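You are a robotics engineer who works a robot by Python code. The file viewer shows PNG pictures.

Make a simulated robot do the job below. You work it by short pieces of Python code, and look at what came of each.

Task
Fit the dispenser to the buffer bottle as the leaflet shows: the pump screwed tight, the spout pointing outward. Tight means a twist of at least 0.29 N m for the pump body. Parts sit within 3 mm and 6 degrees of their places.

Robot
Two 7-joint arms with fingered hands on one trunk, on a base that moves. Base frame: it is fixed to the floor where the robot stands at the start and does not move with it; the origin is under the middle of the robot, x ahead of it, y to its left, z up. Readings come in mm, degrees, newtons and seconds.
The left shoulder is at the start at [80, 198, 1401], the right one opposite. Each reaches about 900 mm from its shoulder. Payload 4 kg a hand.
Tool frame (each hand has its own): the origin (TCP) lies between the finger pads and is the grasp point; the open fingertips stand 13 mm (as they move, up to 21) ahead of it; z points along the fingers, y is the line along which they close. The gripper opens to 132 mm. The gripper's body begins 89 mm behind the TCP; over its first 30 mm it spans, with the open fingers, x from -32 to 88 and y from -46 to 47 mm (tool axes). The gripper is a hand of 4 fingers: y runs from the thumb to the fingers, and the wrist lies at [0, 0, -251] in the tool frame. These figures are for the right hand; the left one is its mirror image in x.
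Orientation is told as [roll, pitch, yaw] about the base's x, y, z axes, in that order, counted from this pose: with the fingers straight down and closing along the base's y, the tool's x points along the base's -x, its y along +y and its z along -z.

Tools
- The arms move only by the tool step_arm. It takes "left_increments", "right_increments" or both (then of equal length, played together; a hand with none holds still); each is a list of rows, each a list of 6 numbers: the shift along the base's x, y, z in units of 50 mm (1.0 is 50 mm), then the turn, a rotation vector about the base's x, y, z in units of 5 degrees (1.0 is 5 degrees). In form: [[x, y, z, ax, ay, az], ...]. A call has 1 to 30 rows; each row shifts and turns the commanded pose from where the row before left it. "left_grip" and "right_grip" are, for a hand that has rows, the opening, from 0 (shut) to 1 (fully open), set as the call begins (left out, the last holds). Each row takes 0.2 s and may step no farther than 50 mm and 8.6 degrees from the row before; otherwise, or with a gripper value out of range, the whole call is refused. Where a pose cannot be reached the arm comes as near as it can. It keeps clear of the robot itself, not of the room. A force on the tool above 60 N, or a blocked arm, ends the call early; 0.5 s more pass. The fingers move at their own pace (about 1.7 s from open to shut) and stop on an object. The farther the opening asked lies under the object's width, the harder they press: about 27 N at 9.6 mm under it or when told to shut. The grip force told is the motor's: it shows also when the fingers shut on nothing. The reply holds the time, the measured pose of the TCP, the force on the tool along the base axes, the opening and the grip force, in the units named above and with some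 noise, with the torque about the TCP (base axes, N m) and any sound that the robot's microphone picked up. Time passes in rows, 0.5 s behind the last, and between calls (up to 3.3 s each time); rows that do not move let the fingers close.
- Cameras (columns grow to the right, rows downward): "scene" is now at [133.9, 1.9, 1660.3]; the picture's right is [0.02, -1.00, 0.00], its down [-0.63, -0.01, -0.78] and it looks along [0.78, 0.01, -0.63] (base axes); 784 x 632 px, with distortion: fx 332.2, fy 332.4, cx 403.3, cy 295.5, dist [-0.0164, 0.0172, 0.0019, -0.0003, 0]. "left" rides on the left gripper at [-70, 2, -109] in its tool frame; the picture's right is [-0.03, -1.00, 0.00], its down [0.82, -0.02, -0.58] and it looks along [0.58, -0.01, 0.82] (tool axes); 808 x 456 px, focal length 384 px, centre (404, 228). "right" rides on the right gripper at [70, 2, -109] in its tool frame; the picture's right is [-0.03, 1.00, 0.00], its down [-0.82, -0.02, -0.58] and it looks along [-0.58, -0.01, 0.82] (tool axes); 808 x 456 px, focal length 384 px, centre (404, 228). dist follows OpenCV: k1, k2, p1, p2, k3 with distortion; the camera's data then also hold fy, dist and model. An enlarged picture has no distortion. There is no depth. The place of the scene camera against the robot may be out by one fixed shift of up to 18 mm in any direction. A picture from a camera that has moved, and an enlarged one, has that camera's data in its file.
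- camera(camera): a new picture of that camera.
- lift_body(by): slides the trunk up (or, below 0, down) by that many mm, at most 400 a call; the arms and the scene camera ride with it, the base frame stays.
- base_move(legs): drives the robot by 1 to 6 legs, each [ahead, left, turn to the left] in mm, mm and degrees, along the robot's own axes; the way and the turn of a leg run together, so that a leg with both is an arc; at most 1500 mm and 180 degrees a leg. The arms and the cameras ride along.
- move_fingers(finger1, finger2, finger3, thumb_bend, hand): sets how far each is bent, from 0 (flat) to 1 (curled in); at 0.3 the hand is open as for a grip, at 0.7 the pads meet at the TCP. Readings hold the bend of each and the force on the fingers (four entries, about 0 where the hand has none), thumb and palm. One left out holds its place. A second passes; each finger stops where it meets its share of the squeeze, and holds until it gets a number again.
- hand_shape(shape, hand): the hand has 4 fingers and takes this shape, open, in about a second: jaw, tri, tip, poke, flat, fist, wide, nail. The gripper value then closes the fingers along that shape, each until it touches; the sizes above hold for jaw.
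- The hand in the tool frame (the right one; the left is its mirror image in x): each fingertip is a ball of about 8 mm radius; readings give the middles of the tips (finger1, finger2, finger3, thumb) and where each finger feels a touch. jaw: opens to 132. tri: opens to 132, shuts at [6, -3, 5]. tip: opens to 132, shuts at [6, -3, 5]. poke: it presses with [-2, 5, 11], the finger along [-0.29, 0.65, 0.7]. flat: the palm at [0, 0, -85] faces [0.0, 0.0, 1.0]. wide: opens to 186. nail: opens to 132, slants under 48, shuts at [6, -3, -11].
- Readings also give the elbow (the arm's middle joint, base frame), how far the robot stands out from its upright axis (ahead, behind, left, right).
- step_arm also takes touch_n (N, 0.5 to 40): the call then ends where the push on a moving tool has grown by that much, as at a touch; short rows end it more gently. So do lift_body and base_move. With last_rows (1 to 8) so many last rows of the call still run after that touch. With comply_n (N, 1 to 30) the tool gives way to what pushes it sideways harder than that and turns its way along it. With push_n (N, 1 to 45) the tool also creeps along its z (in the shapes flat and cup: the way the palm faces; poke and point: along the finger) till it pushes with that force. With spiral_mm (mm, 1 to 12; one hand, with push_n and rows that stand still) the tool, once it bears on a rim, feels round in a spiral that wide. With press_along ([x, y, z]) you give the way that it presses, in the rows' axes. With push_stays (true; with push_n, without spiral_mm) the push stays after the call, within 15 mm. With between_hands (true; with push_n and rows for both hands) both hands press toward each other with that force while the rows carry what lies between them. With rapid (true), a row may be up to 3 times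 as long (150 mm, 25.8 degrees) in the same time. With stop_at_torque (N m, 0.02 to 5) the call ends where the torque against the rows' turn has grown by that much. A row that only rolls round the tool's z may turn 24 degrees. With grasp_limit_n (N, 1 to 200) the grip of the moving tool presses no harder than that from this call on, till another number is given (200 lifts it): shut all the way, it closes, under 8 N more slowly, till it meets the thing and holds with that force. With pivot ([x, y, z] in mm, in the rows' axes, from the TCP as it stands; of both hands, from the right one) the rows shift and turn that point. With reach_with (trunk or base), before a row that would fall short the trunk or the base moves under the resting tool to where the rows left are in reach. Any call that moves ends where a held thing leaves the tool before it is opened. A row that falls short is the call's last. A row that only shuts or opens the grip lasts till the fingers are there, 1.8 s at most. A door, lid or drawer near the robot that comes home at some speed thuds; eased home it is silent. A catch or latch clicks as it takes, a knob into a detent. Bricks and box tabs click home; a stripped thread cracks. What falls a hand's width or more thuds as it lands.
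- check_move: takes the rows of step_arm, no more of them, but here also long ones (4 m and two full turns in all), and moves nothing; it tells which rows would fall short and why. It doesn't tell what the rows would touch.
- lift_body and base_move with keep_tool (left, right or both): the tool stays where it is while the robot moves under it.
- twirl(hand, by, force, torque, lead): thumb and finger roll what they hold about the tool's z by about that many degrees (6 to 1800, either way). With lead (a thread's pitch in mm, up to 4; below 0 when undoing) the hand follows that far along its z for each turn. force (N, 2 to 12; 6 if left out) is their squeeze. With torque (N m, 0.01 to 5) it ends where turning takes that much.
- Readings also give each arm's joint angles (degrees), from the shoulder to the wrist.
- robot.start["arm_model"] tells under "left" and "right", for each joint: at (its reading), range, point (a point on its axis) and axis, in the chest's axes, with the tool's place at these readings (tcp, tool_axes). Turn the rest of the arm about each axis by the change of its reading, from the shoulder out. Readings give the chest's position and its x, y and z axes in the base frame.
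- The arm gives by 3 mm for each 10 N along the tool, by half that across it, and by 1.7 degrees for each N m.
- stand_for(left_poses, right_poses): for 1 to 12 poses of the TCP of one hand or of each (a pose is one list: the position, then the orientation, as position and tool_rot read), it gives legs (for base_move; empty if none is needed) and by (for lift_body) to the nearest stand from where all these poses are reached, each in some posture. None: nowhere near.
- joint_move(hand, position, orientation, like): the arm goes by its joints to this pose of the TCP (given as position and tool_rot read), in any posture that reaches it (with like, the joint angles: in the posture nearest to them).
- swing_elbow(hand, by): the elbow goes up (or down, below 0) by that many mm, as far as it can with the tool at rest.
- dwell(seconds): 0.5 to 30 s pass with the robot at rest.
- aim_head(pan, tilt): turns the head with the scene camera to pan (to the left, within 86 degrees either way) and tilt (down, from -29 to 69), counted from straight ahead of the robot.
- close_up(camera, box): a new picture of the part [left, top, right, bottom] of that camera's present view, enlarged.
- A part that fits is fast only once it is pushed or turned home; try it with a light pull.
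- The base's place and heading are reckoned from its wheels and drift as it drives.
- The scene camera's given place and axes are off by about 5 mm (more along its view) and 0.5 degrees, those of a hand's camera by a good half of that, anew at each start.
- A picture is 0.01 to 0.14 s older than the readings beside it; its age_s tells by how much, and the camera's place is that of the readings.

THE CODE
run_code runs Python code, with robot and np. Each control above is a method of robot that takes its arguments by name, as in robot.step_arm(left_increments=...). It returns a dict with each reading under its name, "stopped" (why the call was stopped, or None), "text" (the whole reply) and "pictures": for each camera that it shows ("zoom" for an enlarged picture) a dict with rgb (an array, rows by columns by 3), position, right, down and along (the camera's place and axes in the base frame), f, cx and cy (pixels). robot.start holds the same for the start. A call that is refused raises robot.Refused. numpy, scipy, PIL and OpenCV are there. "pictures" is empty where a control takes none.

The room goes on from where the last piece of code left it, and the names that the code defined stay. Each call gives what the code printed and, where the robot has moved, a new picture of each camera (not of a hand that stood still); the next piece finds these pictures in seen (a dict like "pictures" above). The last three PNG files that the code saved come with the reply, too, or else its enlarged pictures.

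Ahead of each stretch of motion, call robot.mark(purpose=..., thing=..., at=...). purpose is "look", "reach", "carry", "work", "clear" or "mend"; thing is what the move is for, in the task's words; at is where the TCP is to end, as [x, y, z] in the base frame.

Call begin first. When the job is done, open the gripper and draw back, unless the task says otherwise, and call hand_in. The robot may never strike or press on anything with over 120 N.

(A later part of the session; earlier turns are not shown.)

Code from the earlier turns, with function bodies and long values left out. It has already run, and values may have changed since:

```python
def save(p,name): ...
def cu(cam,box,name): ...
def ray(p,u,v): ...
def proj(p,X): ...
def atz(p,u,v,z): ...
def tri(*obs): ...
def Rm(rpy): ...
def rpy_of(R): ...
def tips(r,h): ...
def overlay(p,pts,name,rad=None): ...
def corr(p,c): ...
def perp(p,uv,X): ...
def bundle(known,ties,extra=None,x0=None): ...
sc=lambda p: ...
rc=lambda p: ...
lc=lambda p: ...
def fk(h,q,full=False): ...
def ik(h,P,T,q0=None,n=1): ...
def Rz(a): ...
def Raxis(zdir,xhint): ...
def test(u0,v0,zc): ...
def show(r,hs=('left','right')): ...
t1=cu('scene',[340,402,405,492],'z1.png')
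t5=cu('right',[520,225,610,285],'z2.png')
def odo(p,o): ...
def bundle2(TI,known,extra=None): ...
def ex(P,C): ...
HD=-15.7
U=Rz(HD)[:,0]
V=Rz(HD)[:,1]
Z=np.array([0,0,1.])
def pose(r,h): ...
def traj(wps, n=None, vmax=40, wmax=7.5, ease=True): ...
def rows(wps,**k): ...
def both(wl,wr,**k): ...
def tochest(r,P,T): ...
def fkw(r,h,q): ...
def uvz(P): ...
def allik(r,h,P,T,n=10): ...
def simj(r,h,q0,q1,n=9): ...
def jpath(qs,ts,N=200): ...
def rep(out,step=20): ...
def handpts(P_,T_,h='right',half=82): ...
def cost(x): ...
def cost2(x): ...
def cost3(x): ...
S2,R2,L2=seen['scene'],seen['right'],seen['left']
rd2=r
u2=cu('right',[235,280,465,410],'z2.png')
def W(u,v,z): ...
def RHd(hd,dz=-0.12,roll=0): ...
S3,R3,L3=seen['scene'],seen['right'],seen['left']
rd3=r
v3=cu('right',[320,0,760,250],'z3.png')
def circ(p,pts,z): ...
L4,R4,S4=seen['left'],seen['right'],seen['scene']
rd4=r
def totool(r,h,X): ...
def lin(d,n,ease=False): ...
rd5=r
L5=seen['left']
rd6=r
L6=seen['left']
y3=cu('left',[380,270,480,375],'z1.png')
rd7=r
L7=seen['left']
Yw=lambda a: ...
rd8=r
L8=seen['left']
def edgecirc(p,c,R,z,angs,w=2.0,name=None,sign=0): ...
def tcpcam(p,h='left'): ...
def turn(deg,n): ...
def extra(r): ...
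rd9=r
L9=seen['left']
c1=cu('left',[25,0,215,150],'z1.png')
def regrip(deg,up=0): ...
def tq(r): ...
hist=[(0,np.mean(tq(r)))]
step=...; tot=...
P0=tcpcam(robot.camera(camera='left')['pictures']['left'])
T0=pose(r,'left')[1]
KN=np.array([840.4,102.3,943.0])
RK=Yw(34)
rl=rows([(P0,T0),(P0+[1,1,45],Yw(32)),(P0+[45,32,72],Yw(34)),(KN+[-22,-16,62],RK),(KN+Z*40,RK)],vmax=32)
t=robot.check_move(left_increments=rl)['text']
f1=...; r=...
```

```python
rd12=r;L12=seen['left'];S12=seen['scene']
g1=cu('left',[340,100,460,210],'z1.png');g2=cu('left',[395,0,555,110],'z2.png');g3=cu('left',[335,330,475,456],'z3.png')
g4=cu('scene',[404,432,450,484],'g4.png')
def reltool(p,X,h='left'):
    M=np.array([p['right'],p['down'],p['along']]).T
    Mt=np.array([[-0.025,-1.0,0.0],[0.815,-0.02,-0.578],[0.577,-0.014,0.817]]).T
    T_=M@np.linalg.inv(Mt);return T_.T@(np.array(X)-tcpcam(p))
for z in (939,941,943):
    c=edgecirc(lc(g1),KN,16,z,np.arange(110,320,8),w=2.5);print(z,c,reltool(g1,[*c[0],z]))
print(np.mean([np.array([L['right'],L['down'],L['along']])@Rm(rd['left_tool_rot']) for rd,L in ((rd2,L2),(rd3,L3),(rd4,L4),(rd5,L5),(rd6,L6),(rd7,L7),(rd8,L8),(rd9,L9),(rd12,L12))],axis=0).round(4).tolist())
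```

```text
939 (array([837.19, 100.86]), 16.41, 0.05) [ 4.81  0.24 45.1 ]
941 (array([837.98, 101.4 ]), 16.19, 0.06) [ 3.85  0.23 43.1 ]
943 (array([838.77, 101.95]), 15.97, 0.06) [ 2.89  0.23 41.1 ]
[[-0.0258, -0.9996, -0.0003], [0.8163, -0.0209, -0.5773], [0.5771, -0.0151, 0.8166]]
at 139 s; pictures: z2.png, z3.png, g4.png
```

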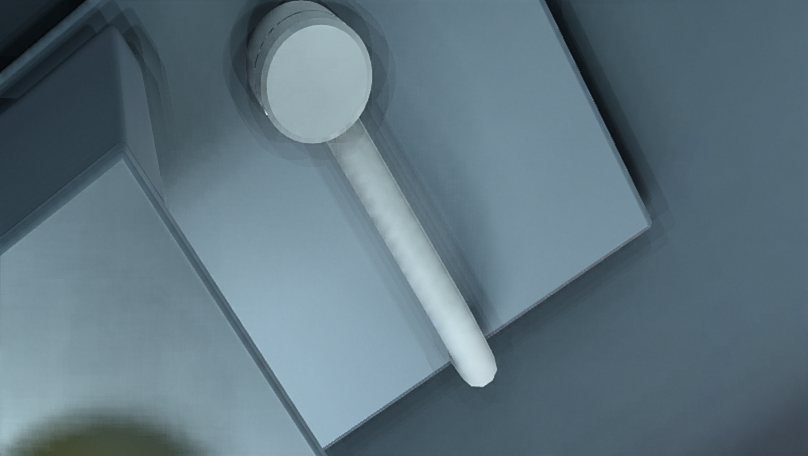

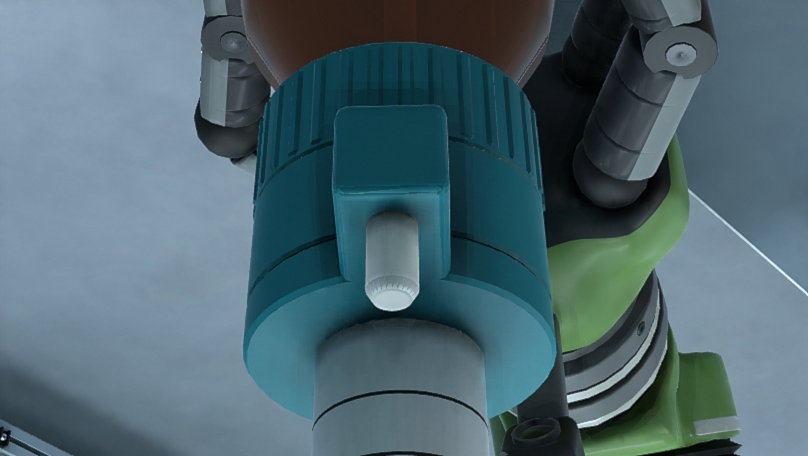

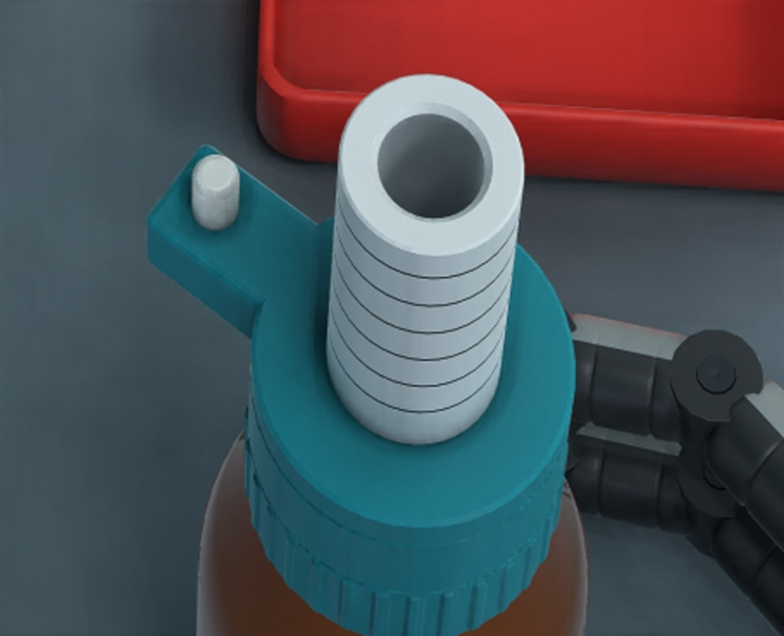

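View /workdir/runs/start0/g4.png

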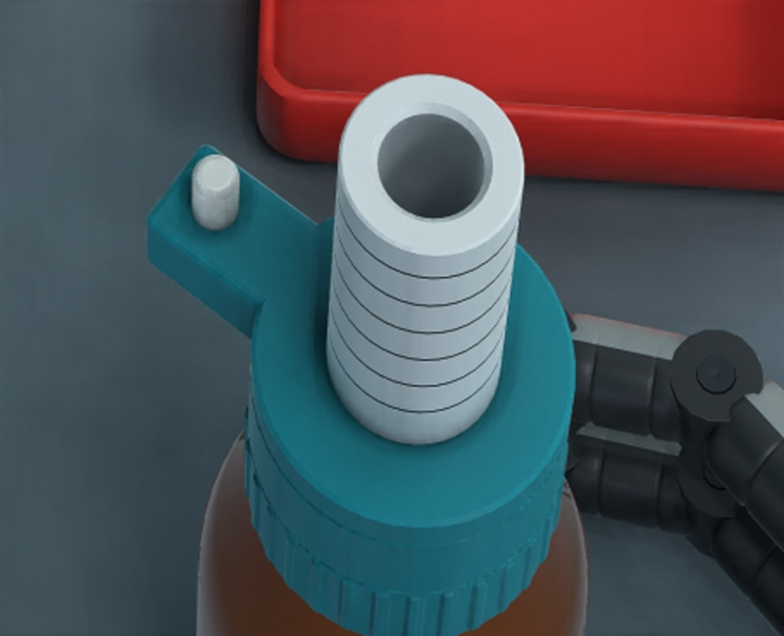

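```python
r=robot.step_arm(left_increments=lin([-2.5,-1.5,-38.6],4,True),left_grip=0.26);show(r,['left']);print(r['left_finger forces'])
if r['stopped'] is None and max(r['left_finger forces'])<0.8:
    r=robot.step_arm(left_increments=[[0]*6],left_grip=0.0,grasp_limit_n=16);show(r,['left']);print(r['left_finger forces'],r['left_fingertips'],r.get('left_touch'))
h1=cu('left',[290,110,520,290],'z1.png');print(tcpcam(h1))
```

```text
t 140.8 stopped: None
left [837.0, 100.1, 944.3] [-0.3, 0.1, 33.8] F [0.1, -0.2, 0.1] T [0.01, -0.01, 0.01] gap 33.9 gf 0.0 q [-14.0, 2.1, 50.8, 49.7, 134.6, 127.9, -72.0]
[0.0, 0.1, 0.0, 0.0, 0.0, 0.1]
t 142.1 stopped: None
left [837.1, 100.2, 944.4] [-0.3, 0.1, 33.8] F [0.5, 0.1, 0.8] T [0.01, 0.03, 0.0] gap 8.2 gf 1.1 q [-14.0, 2.0, 50.8, 49.7, 134.5, 128.0, -72.0]
[0.6, 0.9, 0.8, 0.0, 0.9, 0.1] [[-18.2, 15.9, 6.5], [17.8, 9.2, 6.2], [18.0, -10.1, 5.4], [-19.0, -15.1, 5.7]] [[-14.1, 11.1, 6.0], [12.4, 8.2, 6.0], [12.2, -5.5, 5.8], [-14.1, -9.7, 6.1]]
[836.21 100.1  943.93]
at 142 s; pictures: scene, left, z1.png
```

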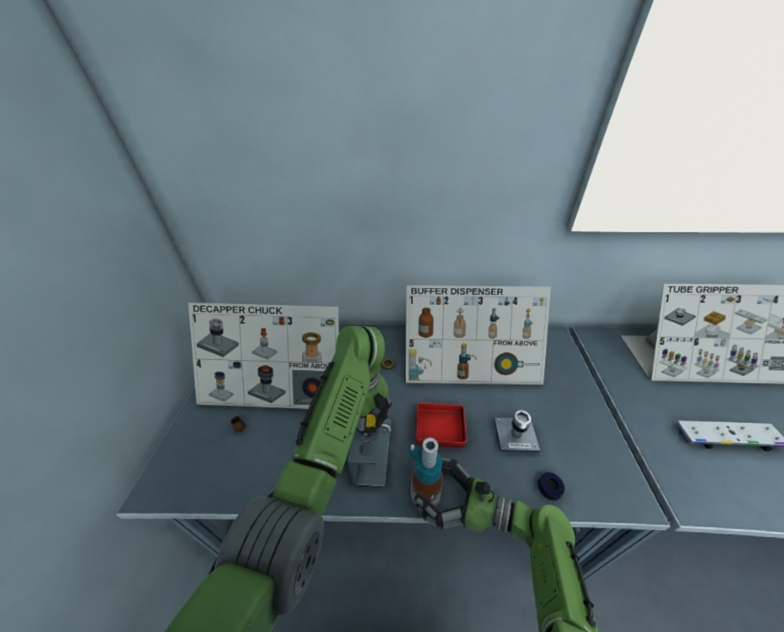

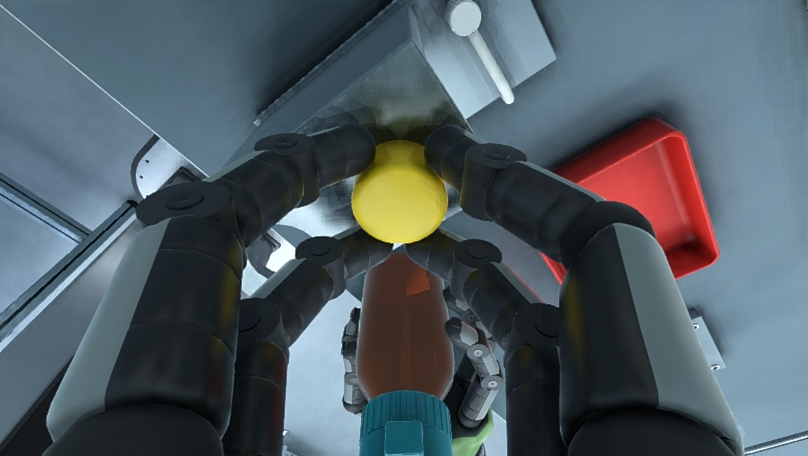

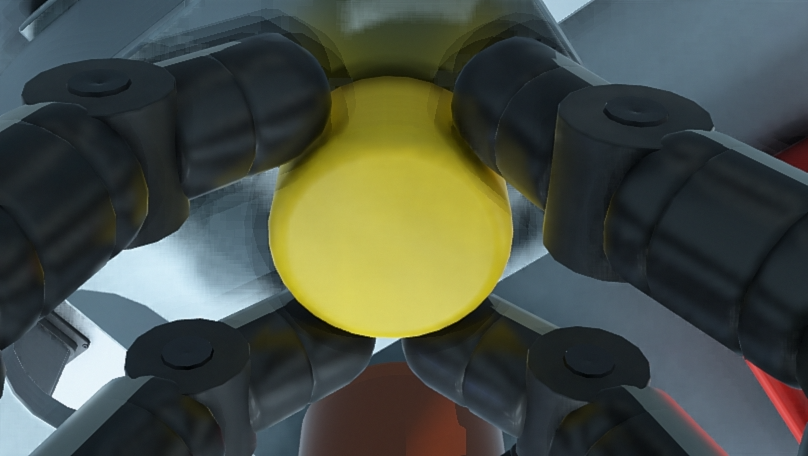

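```python
r=robot.step_arm(left_increments=lin(RK@[-1.8,0.4,0],2)+[[0]*6]*3,left_grip=0.0,grasp_limit_n=16);show(r,['left']);print(r['left_finger forces'],r['left_fingertips'],r.get('left_touch'))
print('barrel top',edgecirc(sc(g4),(703,3),8.4,1030,np.arange(0,360,10),w=3),'nipple',tri((sc(g4),215,173),(lc(g3),392,297)),'barbase',tri((sc(g4),413,358),(lc(g3),400,366)))
for z in (1028,1031,1034): print(z,circ(sc(g4),[(339,160),(524,170),(428,74),(432,256)],z))
h1=cu('left',[290,110,520,290],'z1.png');print(tcpcam(h1))
```

```text
t 143.6 stopped: None
left [838.3, 101.9, 944.6] [-0.3, 0.1, 33.8] F [-1.1, -0.6, -0.1] T [0.01, 0.0, 0.01] gap 7.5 gf 11.1 q [-13.8, 2.2, 50.7, 49.6, 134.7, 127.8, -72.1]
[9.7, 13.7, 0.1, 0.1, 10.0, 0.1] [[-18.3, 12.7, 4.9], [17.8, 6.0, 4.0], [17.8, -6.0, 3.9], [-19.8, -11.8, 4.8]] [[-14.2, 9.5, 4.9], [16.5, 2.5, 5.0], None, [-15.0, -8.8, 5.7]]
barrel top (array([705.22,   3.99]), 8.43, 0.03) nipple (array([736.4,  28.9, 980.8]), [0.3, 0.3]) barbase (array([703.1,   4. , 969.6]), [0.6, 0.6])
1028 (array([706.35,   3.38]), np.float64(14.65), np.float64(0.04))
1031 (array([704.97,   4.02]), np.float64(14.58), np.float64(0.04))
1034 (array([703.59,   4.67]), np.float64(14.51), np.float64(0.04))
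[837.9  101.03 943.16]
at 144 s; pictures: scene, z1.png
```

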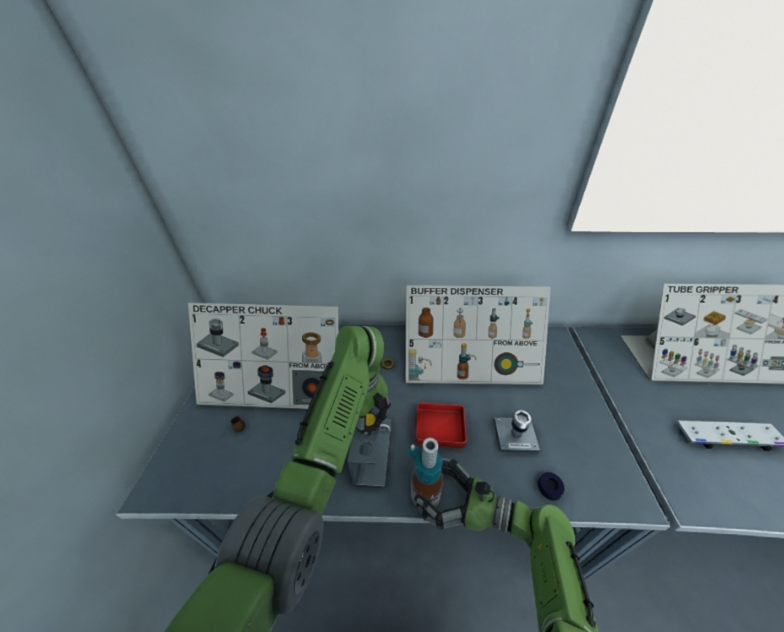

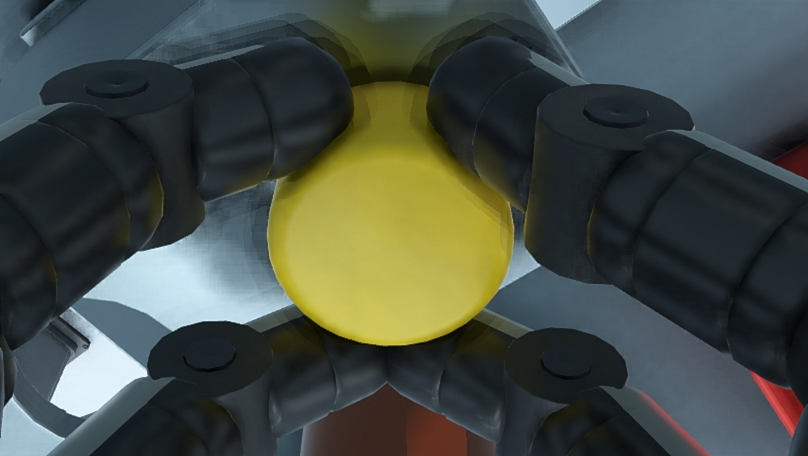

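```python
P0=np.array([838.3,101.6,944.2]);Pb=np.array([702.6,2.4,1124.0])-RK@[-0.8,0.3,0]
rl=lin([0,0,8],1)+rows([(P0+Z*8,RK),(P0+Z*68,RK),(P0+[-25,-18,125],RK),(Pb+[55,40,-4],RK),(Pb,RK)],vmax=27)
t=robot.check_move(left_increments=rl)['text'];print(len(rl),t)
if 'every row' in t:
    robot.mark(purpose='carry',thing='plunger',at=[float(Pb[0]),float(Pb[1]),1052.0])
    r=robot.step_arm(left_increments=rl);show(r);print(r['left_finger forces'],r['left_fingertips'],r.get('left_touch'),r['chest position'])
    i1=cu('left',[330,60,470,180],'z1.png');i2=cu('scene',[400,405,465,475],'z2.png');print(tcpcam(i1),Pb)
```

```text
13 every row is in reach
left fingertips at the last pose, as now bent (base frame): [[711.0, 23.0, 1119.0], [685.0, -3.0, 1120.0], [691.0, -13.0, 1120.0], [725.0, 3.0, 1119.0]]
t 146.7 stopped: None
left [702.5, 2.0, 1122.0] [-0.3, 0.0, 33.8] F [-0.2, 0.2, -0.4] T [0.01, -0.03, 0.01] gap 6.8 gf 16.4 q [-35.0, -9.8, 94.3, 34.0, 105.6, 164.1, -79.8]
right [702.6, 1.2, 851.8] [-0.1, 83.1, -128.0] F [-0.1, 0.6, 0.7] T [-0.02, -0.01, 0.01] gap 61.0 gf 26.3 q [17.8, -8.0, 15.8, 49.3, 117.0, -99.5, -2.0]
[14.1, 0.0, 0.0, 0.0, 14.5, 0.0] [[-17.4, 12.3, 4.4], [18.1, 4.8, 5.0], [18.3, -5.4, 4.8], [-18.9, -11.8, 5.0]] [[-14.2, 8.9, 5.5], None, None, [-15.4, -7.6, 6.0]] [300.1, 166.1, 1407.2]
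[ 703.04    1.26 1123.79] [ 702.1    1.7 1124. ]
at 147 s; pictures: scene, left, z1.png, z2.png
```

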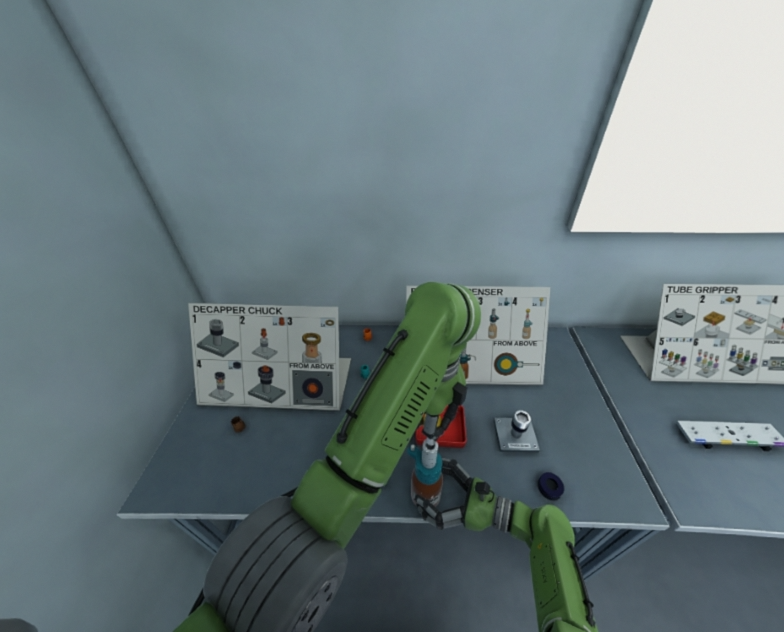

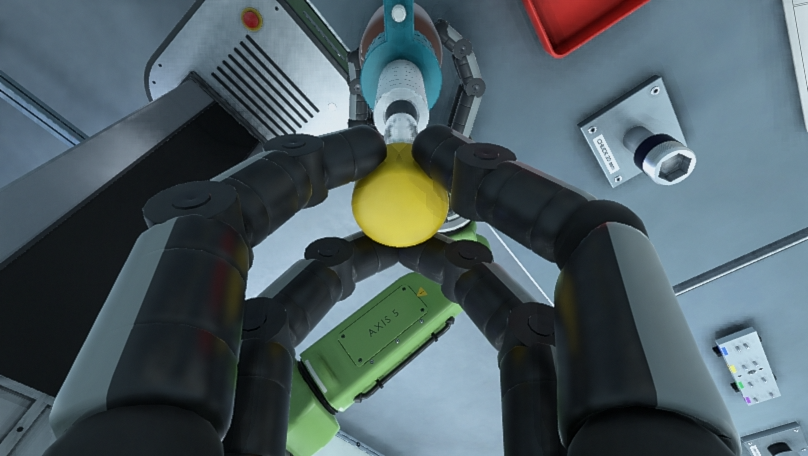

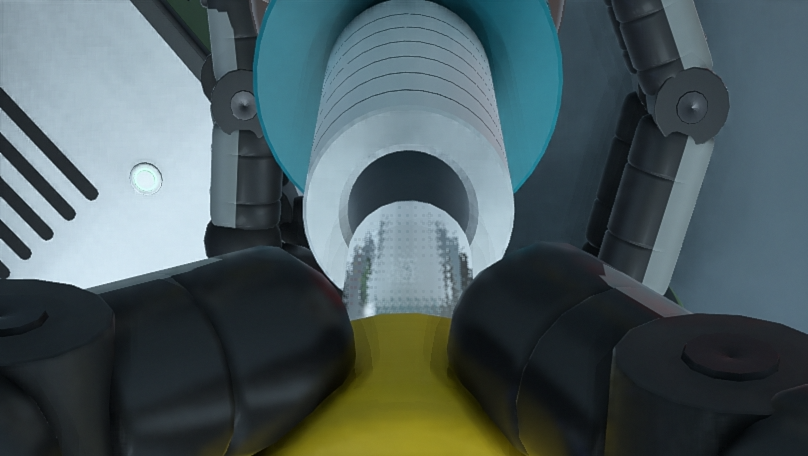

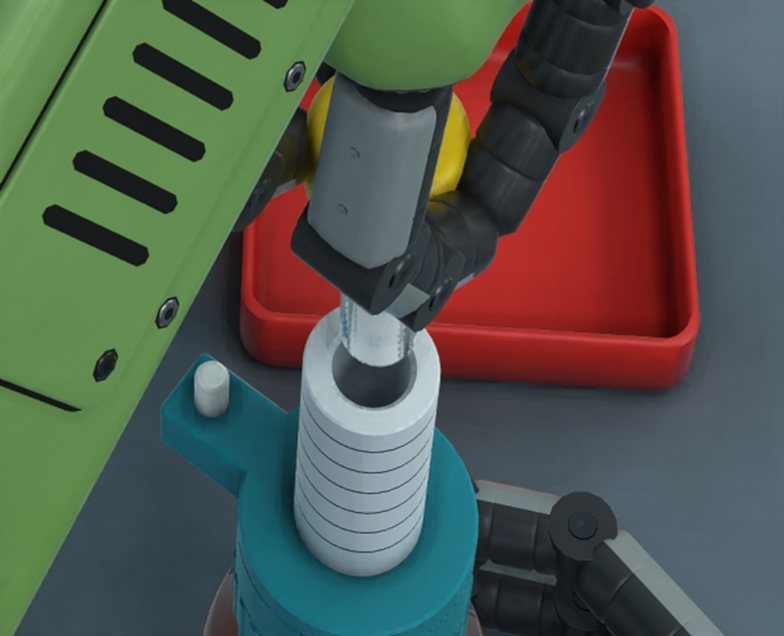

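```python
rd13=r;L13=seen['left']
print('bore',tri((lc(i1),409,211),(sc(i2),371,368)),'rod',tri((lc(i1),409,263),(sc(i2),377,331)))
for z in (1032,1035,1038):
    print(z,'bore',circ(lc(i1),[(303,213),(515,213),(409,107),(335,137),(484,137)],z),circ(lc(i1),[(348,210),(470,210),(409,150)],z-1.5),'scene',circ(sc(i2),[(302,366),(440,370),(370,435),(322,415),(420,416)],z))
for z in (1044,1047,1050):
    print(z,'rod',circ(lc(i1),[(346,262),(472,262),(409,201),(364,220),(455,220)],z),circ(sc(i2),[(341,330),(414,335),(377,366),(351,356),(403,357)],z))
P0=tcpcam(i1)
i3=cu('left',[340,130,460,255],'z1.png')
for dz in (0,-1.5,-3):
    c=edgecirc(lc(i3),P0,16,P0[2]+dz,np.arange(125,305,8),w=3,name='z1.png');print(dz,c,reltool(i3,[*c[0],P0[2]+dz]))
i4=cu('left',[345,0,455,80],'z2.png')
```

```text
bore (array([ 704.5,    2.6, 1031.8]), [1.3, 1.3]) rod (array([ 703.7,    2.3, 1049.1]), [1.5, 1.5])
1032 bore (array([703.94,   0.92]), np.float64(14.69), np.float64(0.05)) (array([703.98,   0.99]), np.float64(8.5), np.float64(0.0)) scene (array([704.69,   3.99]), np.float64(14.61), np.float64(0.28))
1035 bore (array([704.78,   1.52]), np.float64(14.46), np.float64(0.05)) (array([704.82,   1.58]), np.float64(8.38), np.float64(0.0)) scene (array([703.31,   4.63]), np.float64(14.54), np.float64(0.28))
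1038 bore (array([705.62,   2.11]), np.float64(14.24), np.float64(0.04)) (array([705.65,   2.17]), np.float64(8.25), np.float64(0.0)) scene (array([701.92,   5.27]), np.float64(14.47), np.float64(0.28))
1044 rod (array([702.04,  -0.4 ]), np.float64(8.36), np.float64(0.04)) (array([706.03,   2.68]), np.float64(7.66), np.float64(0.23))
1047 rod (array([702.96,   0.26]), np.float64(8.23), np.float64(0.04)) (array([704.61,   3.34]), np.float64(7.63), np.float64(0.23))
1050 rod (array([703.88,   0.92]), np.float64(8.09), np.float64(0.04)) (array([703.19,   4.  ]), np.float64(7.59), np.float64(0.23))
0 (array([704.28,   1.8 ]), 15.84, 0.04) [-1.33 -0.25  0.  ]
-1.5 (array([703.51,   1.25]), 16.06, 0.04) [-0.39 -0.26  1.5 ]
-3 (array([702.74,   0.72]), 16.28, 0.03) [ 0.55 -0.27  3.  ]
at 147 s; pictures: z1.png, z2.png
```

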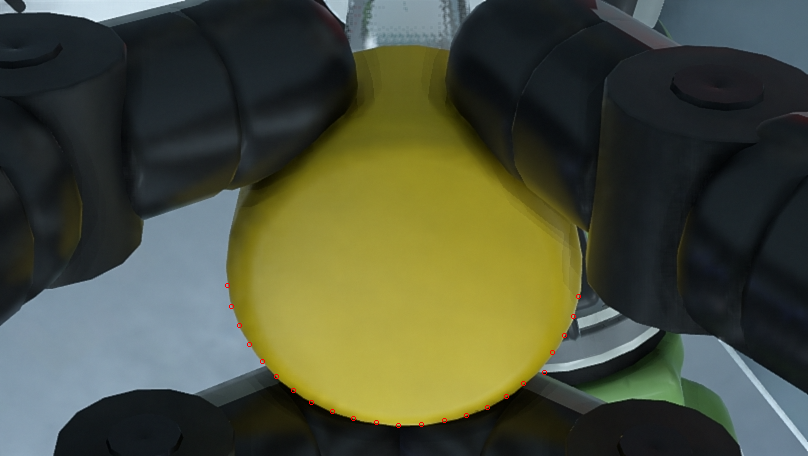

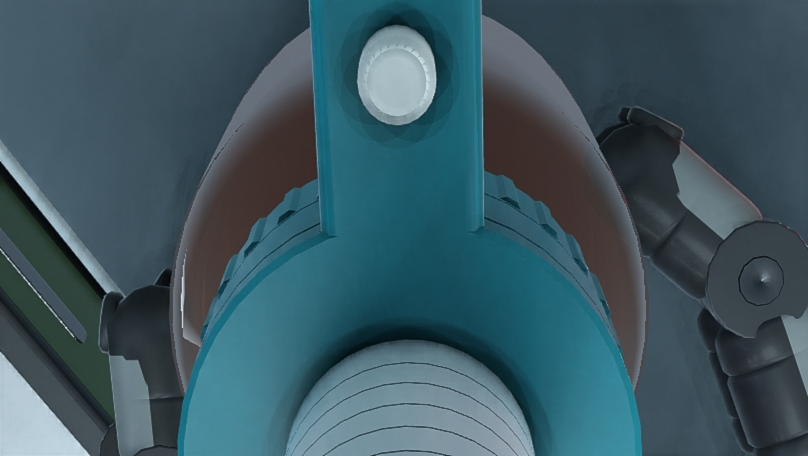

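```python
r=robot.step_arm(left_increments=lin([0.8,0.4,-8],2)+lin([0,0,-12],6)+lin([0,0,-50],10)+lin([0,0,-12],6),touch_n=4);show(r);print(r['left_finger forces'],r.get('left_touch'));extra(r)
i1=cu('left',[310,20,490,260],'z1.png');i2=cu('scene',[400,405,465,475],'z2.png');print(tcpcam(i1))
```

```text
t 151.8 stopped: stopped in row 23 (left hand): the force on the tool changed by as much as was asked; the commanded pose now lies on the row's line, as far along as the tool got
left [702.4, 1.3, 1048.3] [-0.3, 0.1, 33.8] F [-0.6, -0.3, 0.6] T [0.02, 0.0, -0.02] gap 7.6 gf 15.9 q [-34.8, -11.9, 78.8, 46.9, 118.4, 149.8, -67.2]
right [702.7, 1.3, 851.9] [-0.7, 83.0, -128.5] F [0.4, 1.1, -0.2] T [-0.04, -0.02, 0.02] gap 61.0 gf 27.0 q [17.8, -7.6, 15.1, 49.5, 116.9, -99.4, -2.0]
[15.0, 22.9, 0.0, 0.0, 17.5, 0.1] [[-13.5, 8.5, 6.0], [15.0, 2.2, 5.9], None, [-14.9, -8.7, 3.8]]
["left joints allow a turn about the tool's z of: [110.0, -250.0]", 'stops so far: 2', "stopped in row 23 (left hand): the force on the tool changed by as much as was asked; the commanded pose now lies on the row's line, as far along as the tool got"]
[ 702.41    2.58 1048.8 ]
at 152 s; pictures: scene, left, z1.png, z2.png
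```

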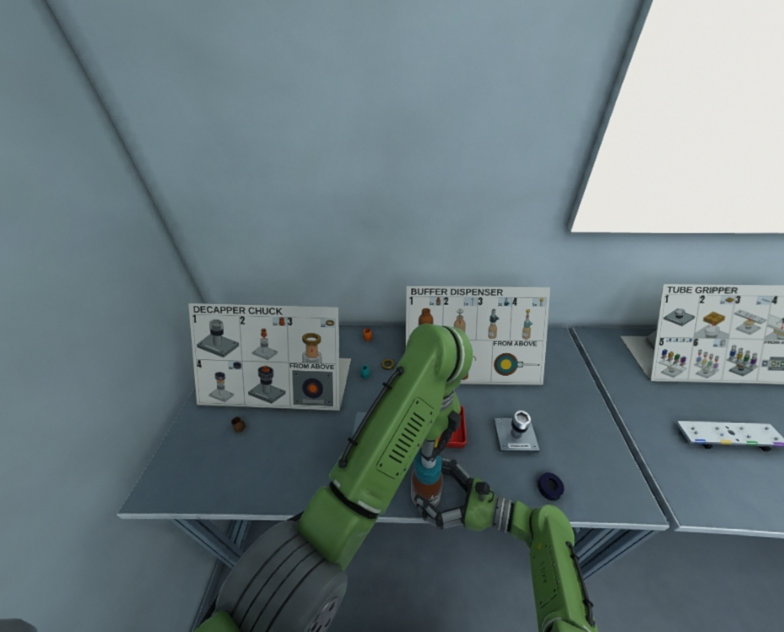

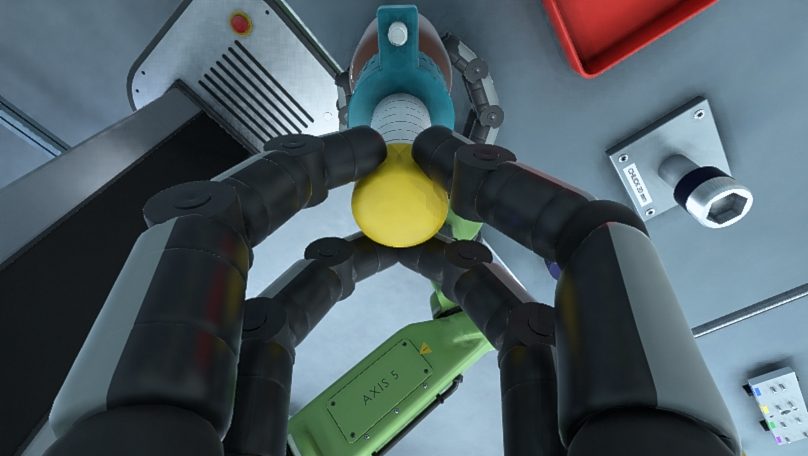

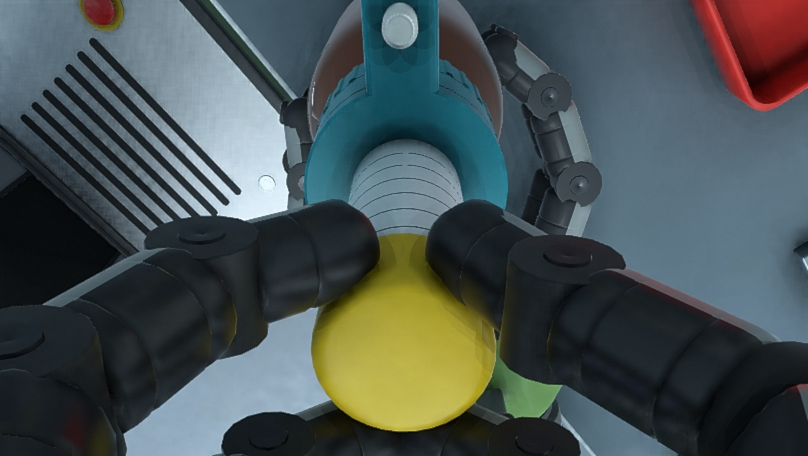

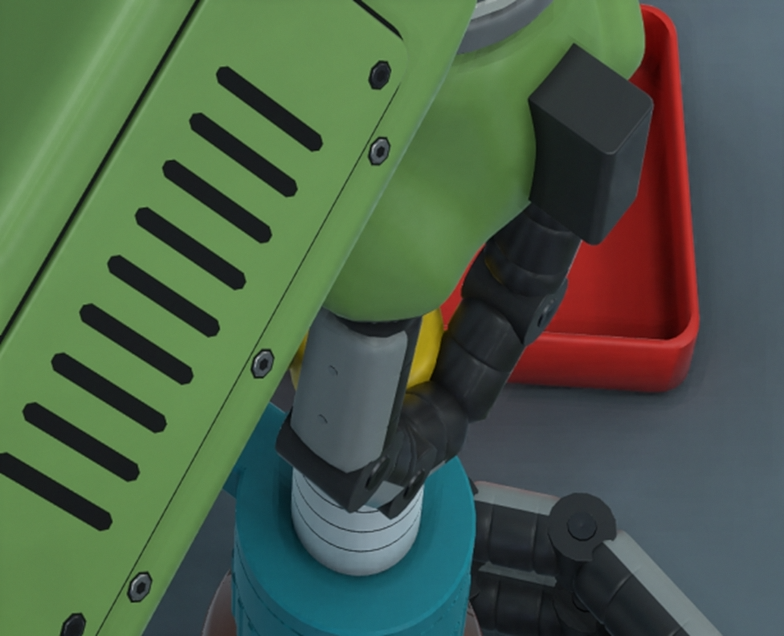

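```python
robot.mark(purpose='work',thing='plunger (press it home)',at=[702.4,2.0,1048.0])
r=robot.step_arm(left_increments=[[0]*6]*4,push_n=8);show(r,['left']);extra(r)
Mt=np.array([[-0.0258,-0.9996,-0.0003],[0.8163,-0.0209,-0.5773],[0.5771,-0.0151,0.8166]])
LT=lc(dict(position=np.array([-70,2,-109.]),right=Mt[0],down=Mt[1],along=Mt[2],f=384.,cx=404.,cy=228.))
def atx(p,u,v,x):
    o,d=ray(p,u,v);return o+d*(x-o[0])/d[0]
for nm,pts in (('gap8',[(293,144),(188,203),(482,156),(328,248),(467,248),(262,318),(538,320)]),('gap26',[(266,143),(161,204),(515,156),(287,250),(510,252)]),('gap72',[(188,148),(90,216),(590,161),(222,256),(568,262)])):
    print(nm,[atx(LT,u,v,-28.5 if i<3 else 7.5).round() for i,(u,v) in enumerate(pts)])
print('hub',tri((lc(c1),227,377),(lc(y3),369,249),(lc(g2),318,84),(rc(u2),489,160),(rc(v3),347,85)))
print('tip',tri((lc(c1),379,152),(rc(u2),663,149),(rc(t5),212,197),(sc(t1),517,194)))
print('b_fr',tri((lc(c1),203,27),(lc(y3),499,329),(lc(g2),651,224),(rc(u2),680,44)),'b_fl',tri((lc(c1),108,325),(lc(y3),549,71)))
print('s_fl',tri((lc(g2),124,155),(sc(t1),283,60)),'s_fr',tri((lc(f1),640,343),(rc(u2),258,50),(sc(t1),457,69)))
for z in (828,):
    a_,b_=atz(lc(g2),346,132,z),atz(lc(g2),440,295,z);print('dir g2',a_,b_,np.degrees(np.arctan2(*(b_-a_)[1::-1])))
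    a_,b_=atz(lc(y3),363,278,z),atz(lc(y3),357,365,z);print('dir y3',a_,b_,np.degrees(np.arctan2(*(b_-a_)[1::-1])))
    a_,b_=atz(lc(c1),255,340,z),atz(lc(c1),277,238,z);print('dir c1',a_,b_,np.degrees(np.arctan2(*(b_-a_)[1::-1])))
    a_,b_=atz(rc(t5),555,288,z),atz(rc(t5),362,306,z);print('dir t5',a_,b_,np.degrees(np.arctan2(*(b_-a_)[1::-1])))
print('hub top dia',circ(lc(g2),[(262,84),(372,76),(314,143),(322,19)],832))
print('hub groove, bottom',tri((lc(c1),263,358),(lc(y3),366,208),(rc(v3),345,105)),tri((lc(c1),296,345),(lc(y3),364,155),(rc(v3),344,134)))
# outlet heading
for p,a_,b_ in ((sc(g4),(215,173),(413,358)),): print(atz(p,*a_,980),atz(p,*b_,968))
a_=atz(lc(i4),397,80,980);print(a_,circ(lc(i4),[(180,440),(642,440),(335,236),(472,232),(230,290),(590,300)],968))
print([atz(lc(i4),*uv,965) for uv in [(310,0),(320,230),(483,0),(485,228)]])
```

```text
t 153.1 stopped: None
left [704.0, 1.4, 1047.6] [-0.4, 0.1, 33.8] F [-1.3, 0.4, 8.0] T [0.09, 0.03, -0.02] gap 7.4 gf 15.9 q [-34.8, -11.6, 78.3, 47.1, 118.6, 149.5, -67.0]
["left joints allow a turn about the tool's z of: [110.0, -250.0]", 'stops so far: 2']
gap8 [array([-28.,  28., -13.]), array([-28.,  41., -43.]), array([-28., -21., -17.]), array([  8.,  22., -11.]), array([  8., -22.,  -9.]), array([  8.,  34., -40.]), array([  8., -37., -39.])]
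gap26 [array([-28.,  35., -13.]), array([-28.,  46., -44.]), array([-28., -29., -17.]), array([  8.,  35., -12.]), array([  8., -36., -11.])]
gap72 [array([-28.,  53., -18.]), array([-28.,  57., -49.]), array([-28., -48., -19.]), array([  8.,  54., -16.]), array([  8., -53., -15.])]
hub (array([891.5,  98.3, 832.5]), [0.4, 0.7, 0.9, 0.8, 0.6])
tip (array([874.6,  47.7, 808.6]), [1.1, 0.7, 0.8, 0.8])
b_fr (array([906.7,  36.4, 808.6]), [0.9, 0.4, 0.7, 0.9]) b_fl (array([931.8, 110.7, 808.3]), [0.2, 0.2])
s_fl (array([878.8, 126.7, 928.5]), [0.3, 0.3]) s_fr (array([860.5,  69.5, 926.6]), [1.0, 1.0, 0.6])
dir g2 [888.8   90.92 828.  ] [879.74  63.83 828.  ] -108.50066726766588
dir y3 [886.83  83.98 828.  ] [878.79  57.45 828.  ] -106.85807918291323
dir c1 [887.89  90.01 828.  ] [882.3   65.33 828.  ] -102.75727545479067
dir t5 [889.47  89.92 828.  ] [884.53  62.41 828.  ] -100.1790778624848
hub top dia (array([891.45,  99.34]), np.float64(7.92), np.float64(0.0))
hub groove, bottom (array([890.8,  97.4, 822.3]), [0.5, 0.3, 0.3]) (array([891.7,  98. , 808.7]), [1.5, 0.4, 1.7])
[736.61  29.09 980.  ] [703.43   4.26 968.  ]
[737.53  26.37 980.  ] (array([704.31,   1.41]), np.float64(27.09), np.float64(0.97))
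[array([736.96,  37.19, 965.  ]), array([719.34,  24.12, 965.  ]), array([747.47,  22.4 , 965.  ]), array([730.07,   9.35, 965.  ])]
at 153 s; pictures: scene
```

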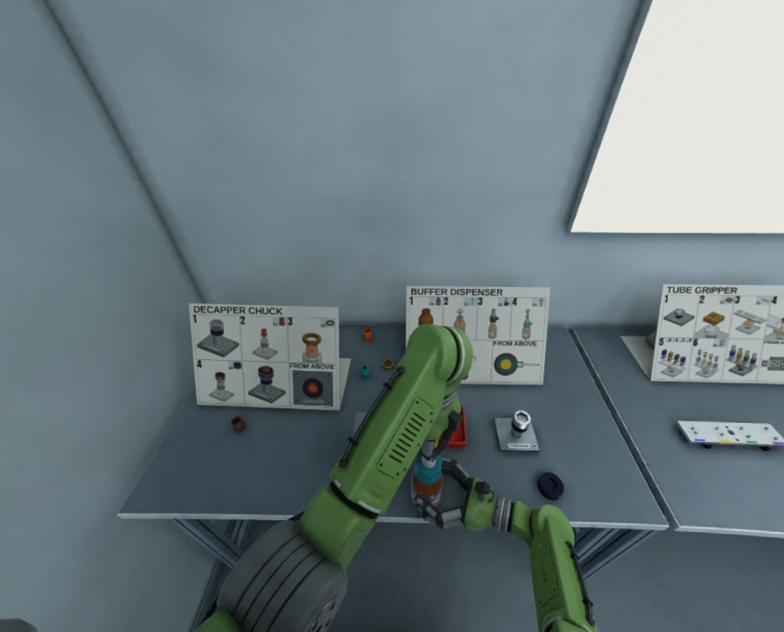

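```python
HUB=np.array([891.5,98.3,832.5]);SDIR=-108.5;ODIR=36.8
NIP=np.array([702.8+41.5*np.cos(np.radians(ODIR)),2.2+41.5*np.sin(np.radians(ODIR)),980.0])
def Rtilt(d,t):
    dv=np.array([np.cos(np.radians(d)),np.sin(np.radians(d)),0]);return Raxis(-dv*np.sin(np.radians(t))-Z*np.cos(np.radians(t)),-dv)
PF=np.array([18,0,5.])
def fake(du,dv,turn,zc=1400):
    c=np.array([299.5,166.5,0])+U*du+V*dv;c[2]=zc;return {'chest position':c,'chest axes':Rz(HD+turn).T}
def segd(a,b,p0,p1):
    A=a+np.outer(np.linspace(0,1,30),b-a);B=p0+np.outer(np.linspace(0,1,15),p1-p0);return np.linalg.norm(A[:,None]-B[None],axis=2).min()
def evalst(du,dv,turn,zc,dd,t):
    f=fake(du,dv,turn,zc);o=[]
    Rp=Rtilt(SDIR+dd,t);Pk=np.array([HUB[0],HUB[1],824])-Rp@PF
    e,q=ik('left',*tochest(f,Pk,Rp),q0=[-10,25,20,35,100,135,140]);pts=fkw(f,'left',q)[2]
    print((du,dv,turn,zc,dd,t),'pick',round(e),q.round(),'dist',np.linalg.norm(pts[5]-pts[1]).round(),'fore-pump',segd(pts[3],pts[5],np.array([703,2,900.]),np.array([703,2,1049.])).round())
    Rq=Rtilt(ODIR+dd,t)
    for dz in (0,40):
        Pq=NIP+Z*(dz+2)-Rq@PF
        e,q=ik('left',*tochest(f,Pq,Rq),q0=[0,-20,70,60,130,140,-60]);pts=fk('left',q,True)[2]
        print('      place',round(e),q.round(),'j3',pts[2].round())
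    e,q=ik('right',*tochest(f,*pose(r,'right')),q0=r['right_joint angles']);print('      right',round(e),q.round(),fk('right',q,True)[2][2].round())
for a in [(50,0,-20,1400,32,31),(30,0,-28,1400,32,31),(50,-30,-20,1400,32,31),(70,0,-10,1380,32,31),(50,0,-25,1400,25,34)]: evalst(*a)
```

```text
(50, 0, -20, 1400, 32, 31) pick 27 [ -1.  34. -12.  63. 109. 138. 172.] dist 600.0 fore-pump 116.0
      place 0 [ 14. -28.  40. 104. 156. 145. -44.] j3 [   2.  178. -148.]
      place 0 [ 14. -31.  50. 102. 148. 156. -50.] j3 [  -5.  176. -144.]
      right 0 [ -6.  -5.  14.  49. 117. -94.  -2.] [  64. -199. -167.]
(30, 0, -28, 1400, 32, 31) pick 21 [  9.  33. -12.  63. 109. 136. 172.] dist 599.0 fore-pump 107.0
      place 0 [ 27. -30.  42. 103. 153. 149. -51.] j3 [   5.  160. -146.]
      place 0 [ 27. -34.  54. 100. 145. 159. -57.] j3 [  -5.  155. -139.]
      right 0 [-16.   8.   9.  39. 118. -92.  -6.] [ 100. -191. -166.]
(50, -30, -20, 1400, 32, 31) pick 19 [  2.  33. -12.  63. 109. 135. 172.] dist 599.0 fore-pump 103.0
      place 0 [ 20. -30.  43. 102. 152. 151. -54.] j3 [   0.  168. -145.]
      place 0 [ 20. -35.  55.  98. 144. 161. -60.] j3 [ -11.  164. -137.]
      right 0 [-12.  -6.  14.  50. 117. -88.  -5.] [  61. -201. -167.]
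(70, 0, -10, 1380, 32, 31) pick 24 [-13.  37. -12.  61. 107. 141. 172.] dist 604.0 fore-pump 118.0
      place 0 [  0. -24.  40. 104. 154. 148. -41.] j3 [  10.  197. -153.]
      place 0 [  0. -29.  53.  99. 147. 157. -46.] j3 [  -2.  197. -147.]
      right 0 [   8.  -20.   20.   62.  116. -100.    4.] [  23. -190. -158.]
(50, 0, -25, 1400, 25, 34) pick 12 [  2.  32. -12.  62. 107. 135. 172.] dist 601.0 fore-pump 95.0
      place 0 [ 24. -30.  44.  99. 153. 153. -60.] j3 [   2.  164. -146.]
      place 0 [ 24. -35.  56.  95. 144. 164. -67.] j3 [  -9.  159. -138.]
      right 0 [-12.  -1.  13.  46. 117. -93.  -3.] [  77. -198. -168.]
at 153 s; pictures: none, as the robot has not moved
```

```python
def evalst(du,dv,turn,zc,dd,t):
    f=fake(du,dv,turn,zc);o=[]
    Rp=Rtilt(SDIR+dd,t);Pk=np.array([HUB[0],HUB[1],824])-Rp@PF
    e,q=ik('left',*tochest(f,Pk,Rp),q0=[-10,25,30,25,110,125,-150]);pts=fkw(f,'left',q)[2]
    print((du,dv,turn,zc,dd,t),'pick',round(e),q.round(),'dist',np.linalg.norm(pts[5]-pts[1]).round(),'fore-pump',segd(pts[3],pts[5],np.array([703,2,900.]),np.array([703,2,1049.])).round())
    Rq=Rtilt(ODIR+dd,t)
    for dz in (0,40):
        Pq=NIP+Z*(dz+2)-Rq@PF
        e,q=ik('left',*tochest(f,Pq,Rq),q0=[0,-20,70,60,130,140,-60]);pts=fk('left',q,True)[2]
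        print('      place',round(e),q.round(),'j3',pts[2].round())
    e,q=ik('right',*tochest(f,*pose(r,'right')),q0=r['right_joint angles']);print('      right',round(e),q.round(),fk('right',q,True)[2][2].round())
for a in [(50,0,-20,1400,32,31),(50,0,-20,1400,38,29),(70,0,-10,1380,32,31),(70,10,-10,1350,32,31),(60,20,-15,1360,32,31),(0,0,0,1190,32,31),(70,0,0,1320,32,31)]: evalst(*a)
```

```text
(50, 0, -20, 1400, 32, 31) pick 0 [  -2.   30.   13.   30.  119.  121. -169.] dist 625.0 fore-pump 121.0
      place 0 [ 14. -28.  40. 104. 156. 145. -44.] j3 [   2.  178. -148.]
      place 0 [ 14. -31.  50. 102. 148. 156. -50.] j3 [  -5.  176. -144.]
      right 0 [ -6.  -5.  14.  49. 117. -94.  -2.] [  64. -199. -167.]
(50, 0, -20, 1400, 38, 29) pick 0 [  -0.   30.   13.   31.  122.  122. -165.] dist 625.0 fore-pump 132.0
      place 0 [ 13. -30.  38. 108. 156. 141. -34.] j3 [  -2.  179. -146.]
      place 0 [ 13. -31.  46. 108. 148. 153. -41.] j3 [  -5.  179. -144.]
      right 0 [ -6.  -5.  14.  49. 117. -94.  -2.] [  64. -199. -167.]
(70, 0, -10, 1380, 32, 31) pick 0 [ -14.   33.   17.   22.  120.  121. -166.] dist 628.0 fore-pump 127.0
      place 0 [  0. -24.  40. 104. 154. 148. -41.] j3 [  10.  197. -153.]
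      place 0 [  0. -29.  53.  99. 147. 157. -46.] j3 [  -2.  197. -147.]
      right 0 [   8.  -20.   20.   62.  116. -100.    4.] [  23. -190. -158.]
(70, 10, -10, 1350, 32, 31) pick 0 [ -15.   29.   26.   22.  116.  129. -172.] dist 616.0 fore-pump 122.0
      place 0 [ -2. -26.  47. 102. 150. 154. -42.] j3 [   5.  200. -151.]
      place 0 [ -2. -30.  60.  97. 141. 164. -49.] j3 [  -6.  200. -145.]
      right 0 [  10.  -23.   23.   69.  116. -103.   11.] [  14. -186. -154.]
(60, 20, -15, 1360, 32, 31) pick 0 [ -10.   28.   23.   26.  116.  129. -172.] dist 617.0 fore-pump 123.0
      place 0 [  3. -26.  44. 104. 151. 151. -40.] j3 [   6.  193. -151.]
      place 0 [  3. -29.  56. 100. 142. 163. -47.] j3 [  -3.  193. -146.]
      right 0 [   4.  -17.   21.   63.  116. -102.    9.] [  31. -194. -161.]
(0, 0, 0, 1190, 32, 31) pick 1 [ -22.   82.  -12.    6.  117.  125. -172.] dist 643.0 fore-pump 114.0
      place 3 [-10. -14.  95.  45. 142. 164. -50.] j3 [  39.  204. -163.]
      place 21 [ -9. -12.  95.  48. 145. 164. -47.] j3 [  46.  203. -164.]
      right 0 [  18.  -29.   33.   94.  115. -104.   41.] [   1. -173. -146.]
(70, 0, 0, 1320, 32, 31) pick 0 [ -24.   41.   19.   18.  116.  128. -172.] dist 630.0 fore-pump 120.0
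      place 0 [-12. -19.  52.  95. 142. 163. -48.] j3 [  24.  209. -158.]
      place 0 [-12. -28.  73.  82. 141. 164. -49.] j3 [   1.  213. -148.]
      right 0 [  24.  -33.   26.   79.  118. -108.   17.] [  -4. -161. -141.]
at 153 s; pictures: none, as the robot has not moved
```

```python
robot.mark(purpose='clear',thing='plunger',at=[720,15,1090])
r=robot.move_fingers(hand='left',finger1=0.1,finger2=0.59,finger3=0.59,thumb_bend=0.1);show(r,['left']);print(r['left_bend'],r['left_fingertips'],r['left_finger forces'],r['left_shape'])
j1=cu('left',[310,20,490,260],'z1.png');j2=cu('scene',[400,405,465,475],'z2.png')
```

```text
t 154.4 stopped: None
left [703.4, 2.6, 1045.2] [-0.3, 0.0, 33.9] F [0.0, -0.3, -0.3] T [0.0, 0.02, -0.01] gap 97.6 gf 0.0 q [-34.8, -12.0, 78.0, 47.6, 118.9, 149.2, -66.7]
[0.47, 0.6, 0.6, 0.39] [[-17.9, 45.0, 9.1], [18.5, 23.9, 5.2], [17.6, -24.9, 5.1], [-18.6, -66.7, 4.0]] [0.0, 0.0, 0.0, 0.1, 0.1, 0.1] fingers
at 154 s; pictures: scene, left, z1.png, z2.png
```

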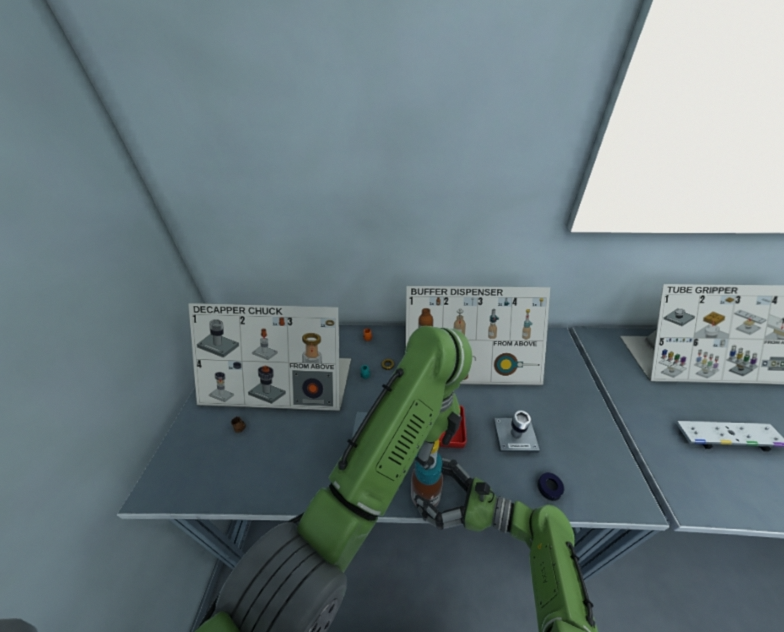

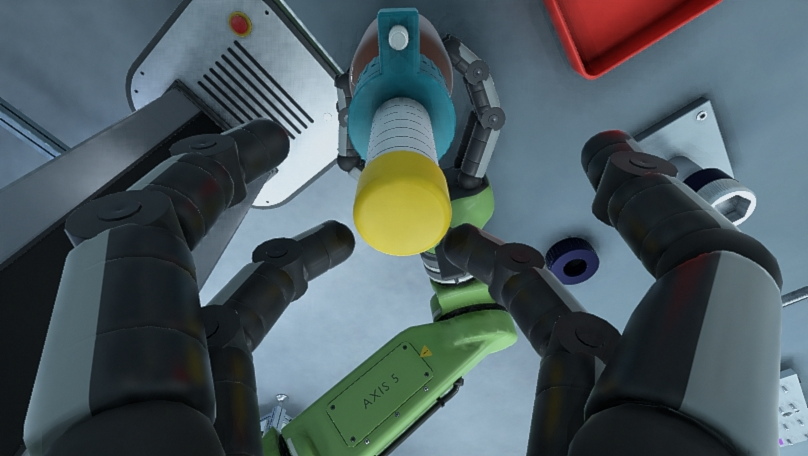

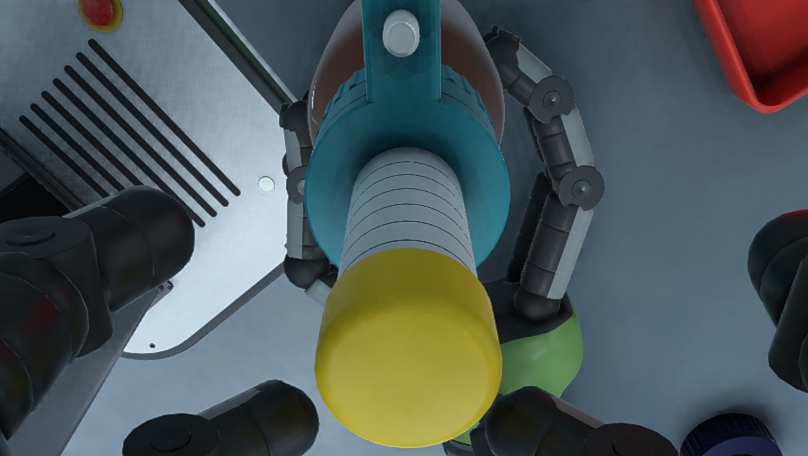

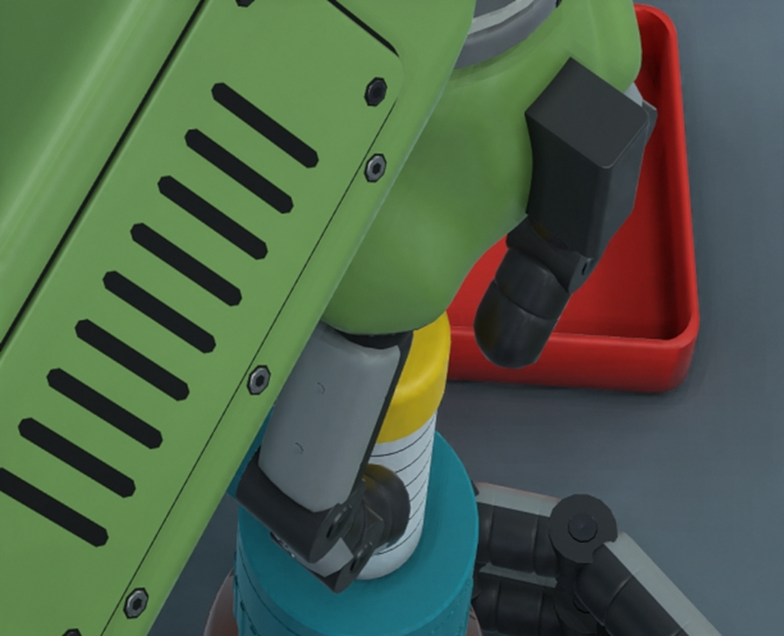

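```python
P0=np.array([703.0,2.0,1045.6]);T0=Yw(33.9)
PA=W(775,255,1070);RA=Rtilt(-20,8)
rl=rows([(P0,T0),(P0+[3,2,34],T0),(W(725,225,1090),Rtilt(10,3)),(PA,RA)],vmax=30)
t=robot.check_move(left_increments=rl)['text'];print(len(rl),t)
if 'every row' in t:
    robot.mark(purpose='reach',thing='spout',at=[897.0,84.0,818.0])
    r=robot.step_arm(left_increments=rl);show(r);print(r['left_bend'],r['left_fingertips'],r['left_shape'])
j3=cu('scene',[395,410,470,515],'z2.png')
```

```text
10 every row is in reach
left fingertips at the last pose, as now bent (base frame): [[846.0, 73.0, 1059.0], [806.0, 65.0, 1067.0], [789.0, 19.0, 1067.0], [810.0, -33.0, 1063.0]]
t 156.8 stopped: None
left [816.5, 35.3, 1068.4] [-0.2, 8.3, -20.2] F [-0.2, 0.0, -0.2] T [0.0, -0.03, 0.02] gap 177.0 gf 0.0 q [-20.8, 16.5, 74.5, 12.4, 125.4, 144.4, -129.9]
right [702.6, 1.2, 851.8] [0.1, 83.1, -127.9] F [0.6, 1.0, -0.1] T [-0.01, -0.03, 0.02] gap 61.0 gf 27.0 q [17.9, -8.2, 15.6, 50.2, 117.0, -99.5, -1.5]
[0.11, 0.59, 0.59, 0.18] [[-17.0, 94.4, -5.2], [17.9, 26.0, 5.4], [18.2, -26.0, 5.3], [-17.7, -97.8, -7.8]] fingers
at 157 s; pictures: scene, left, z2.png
```

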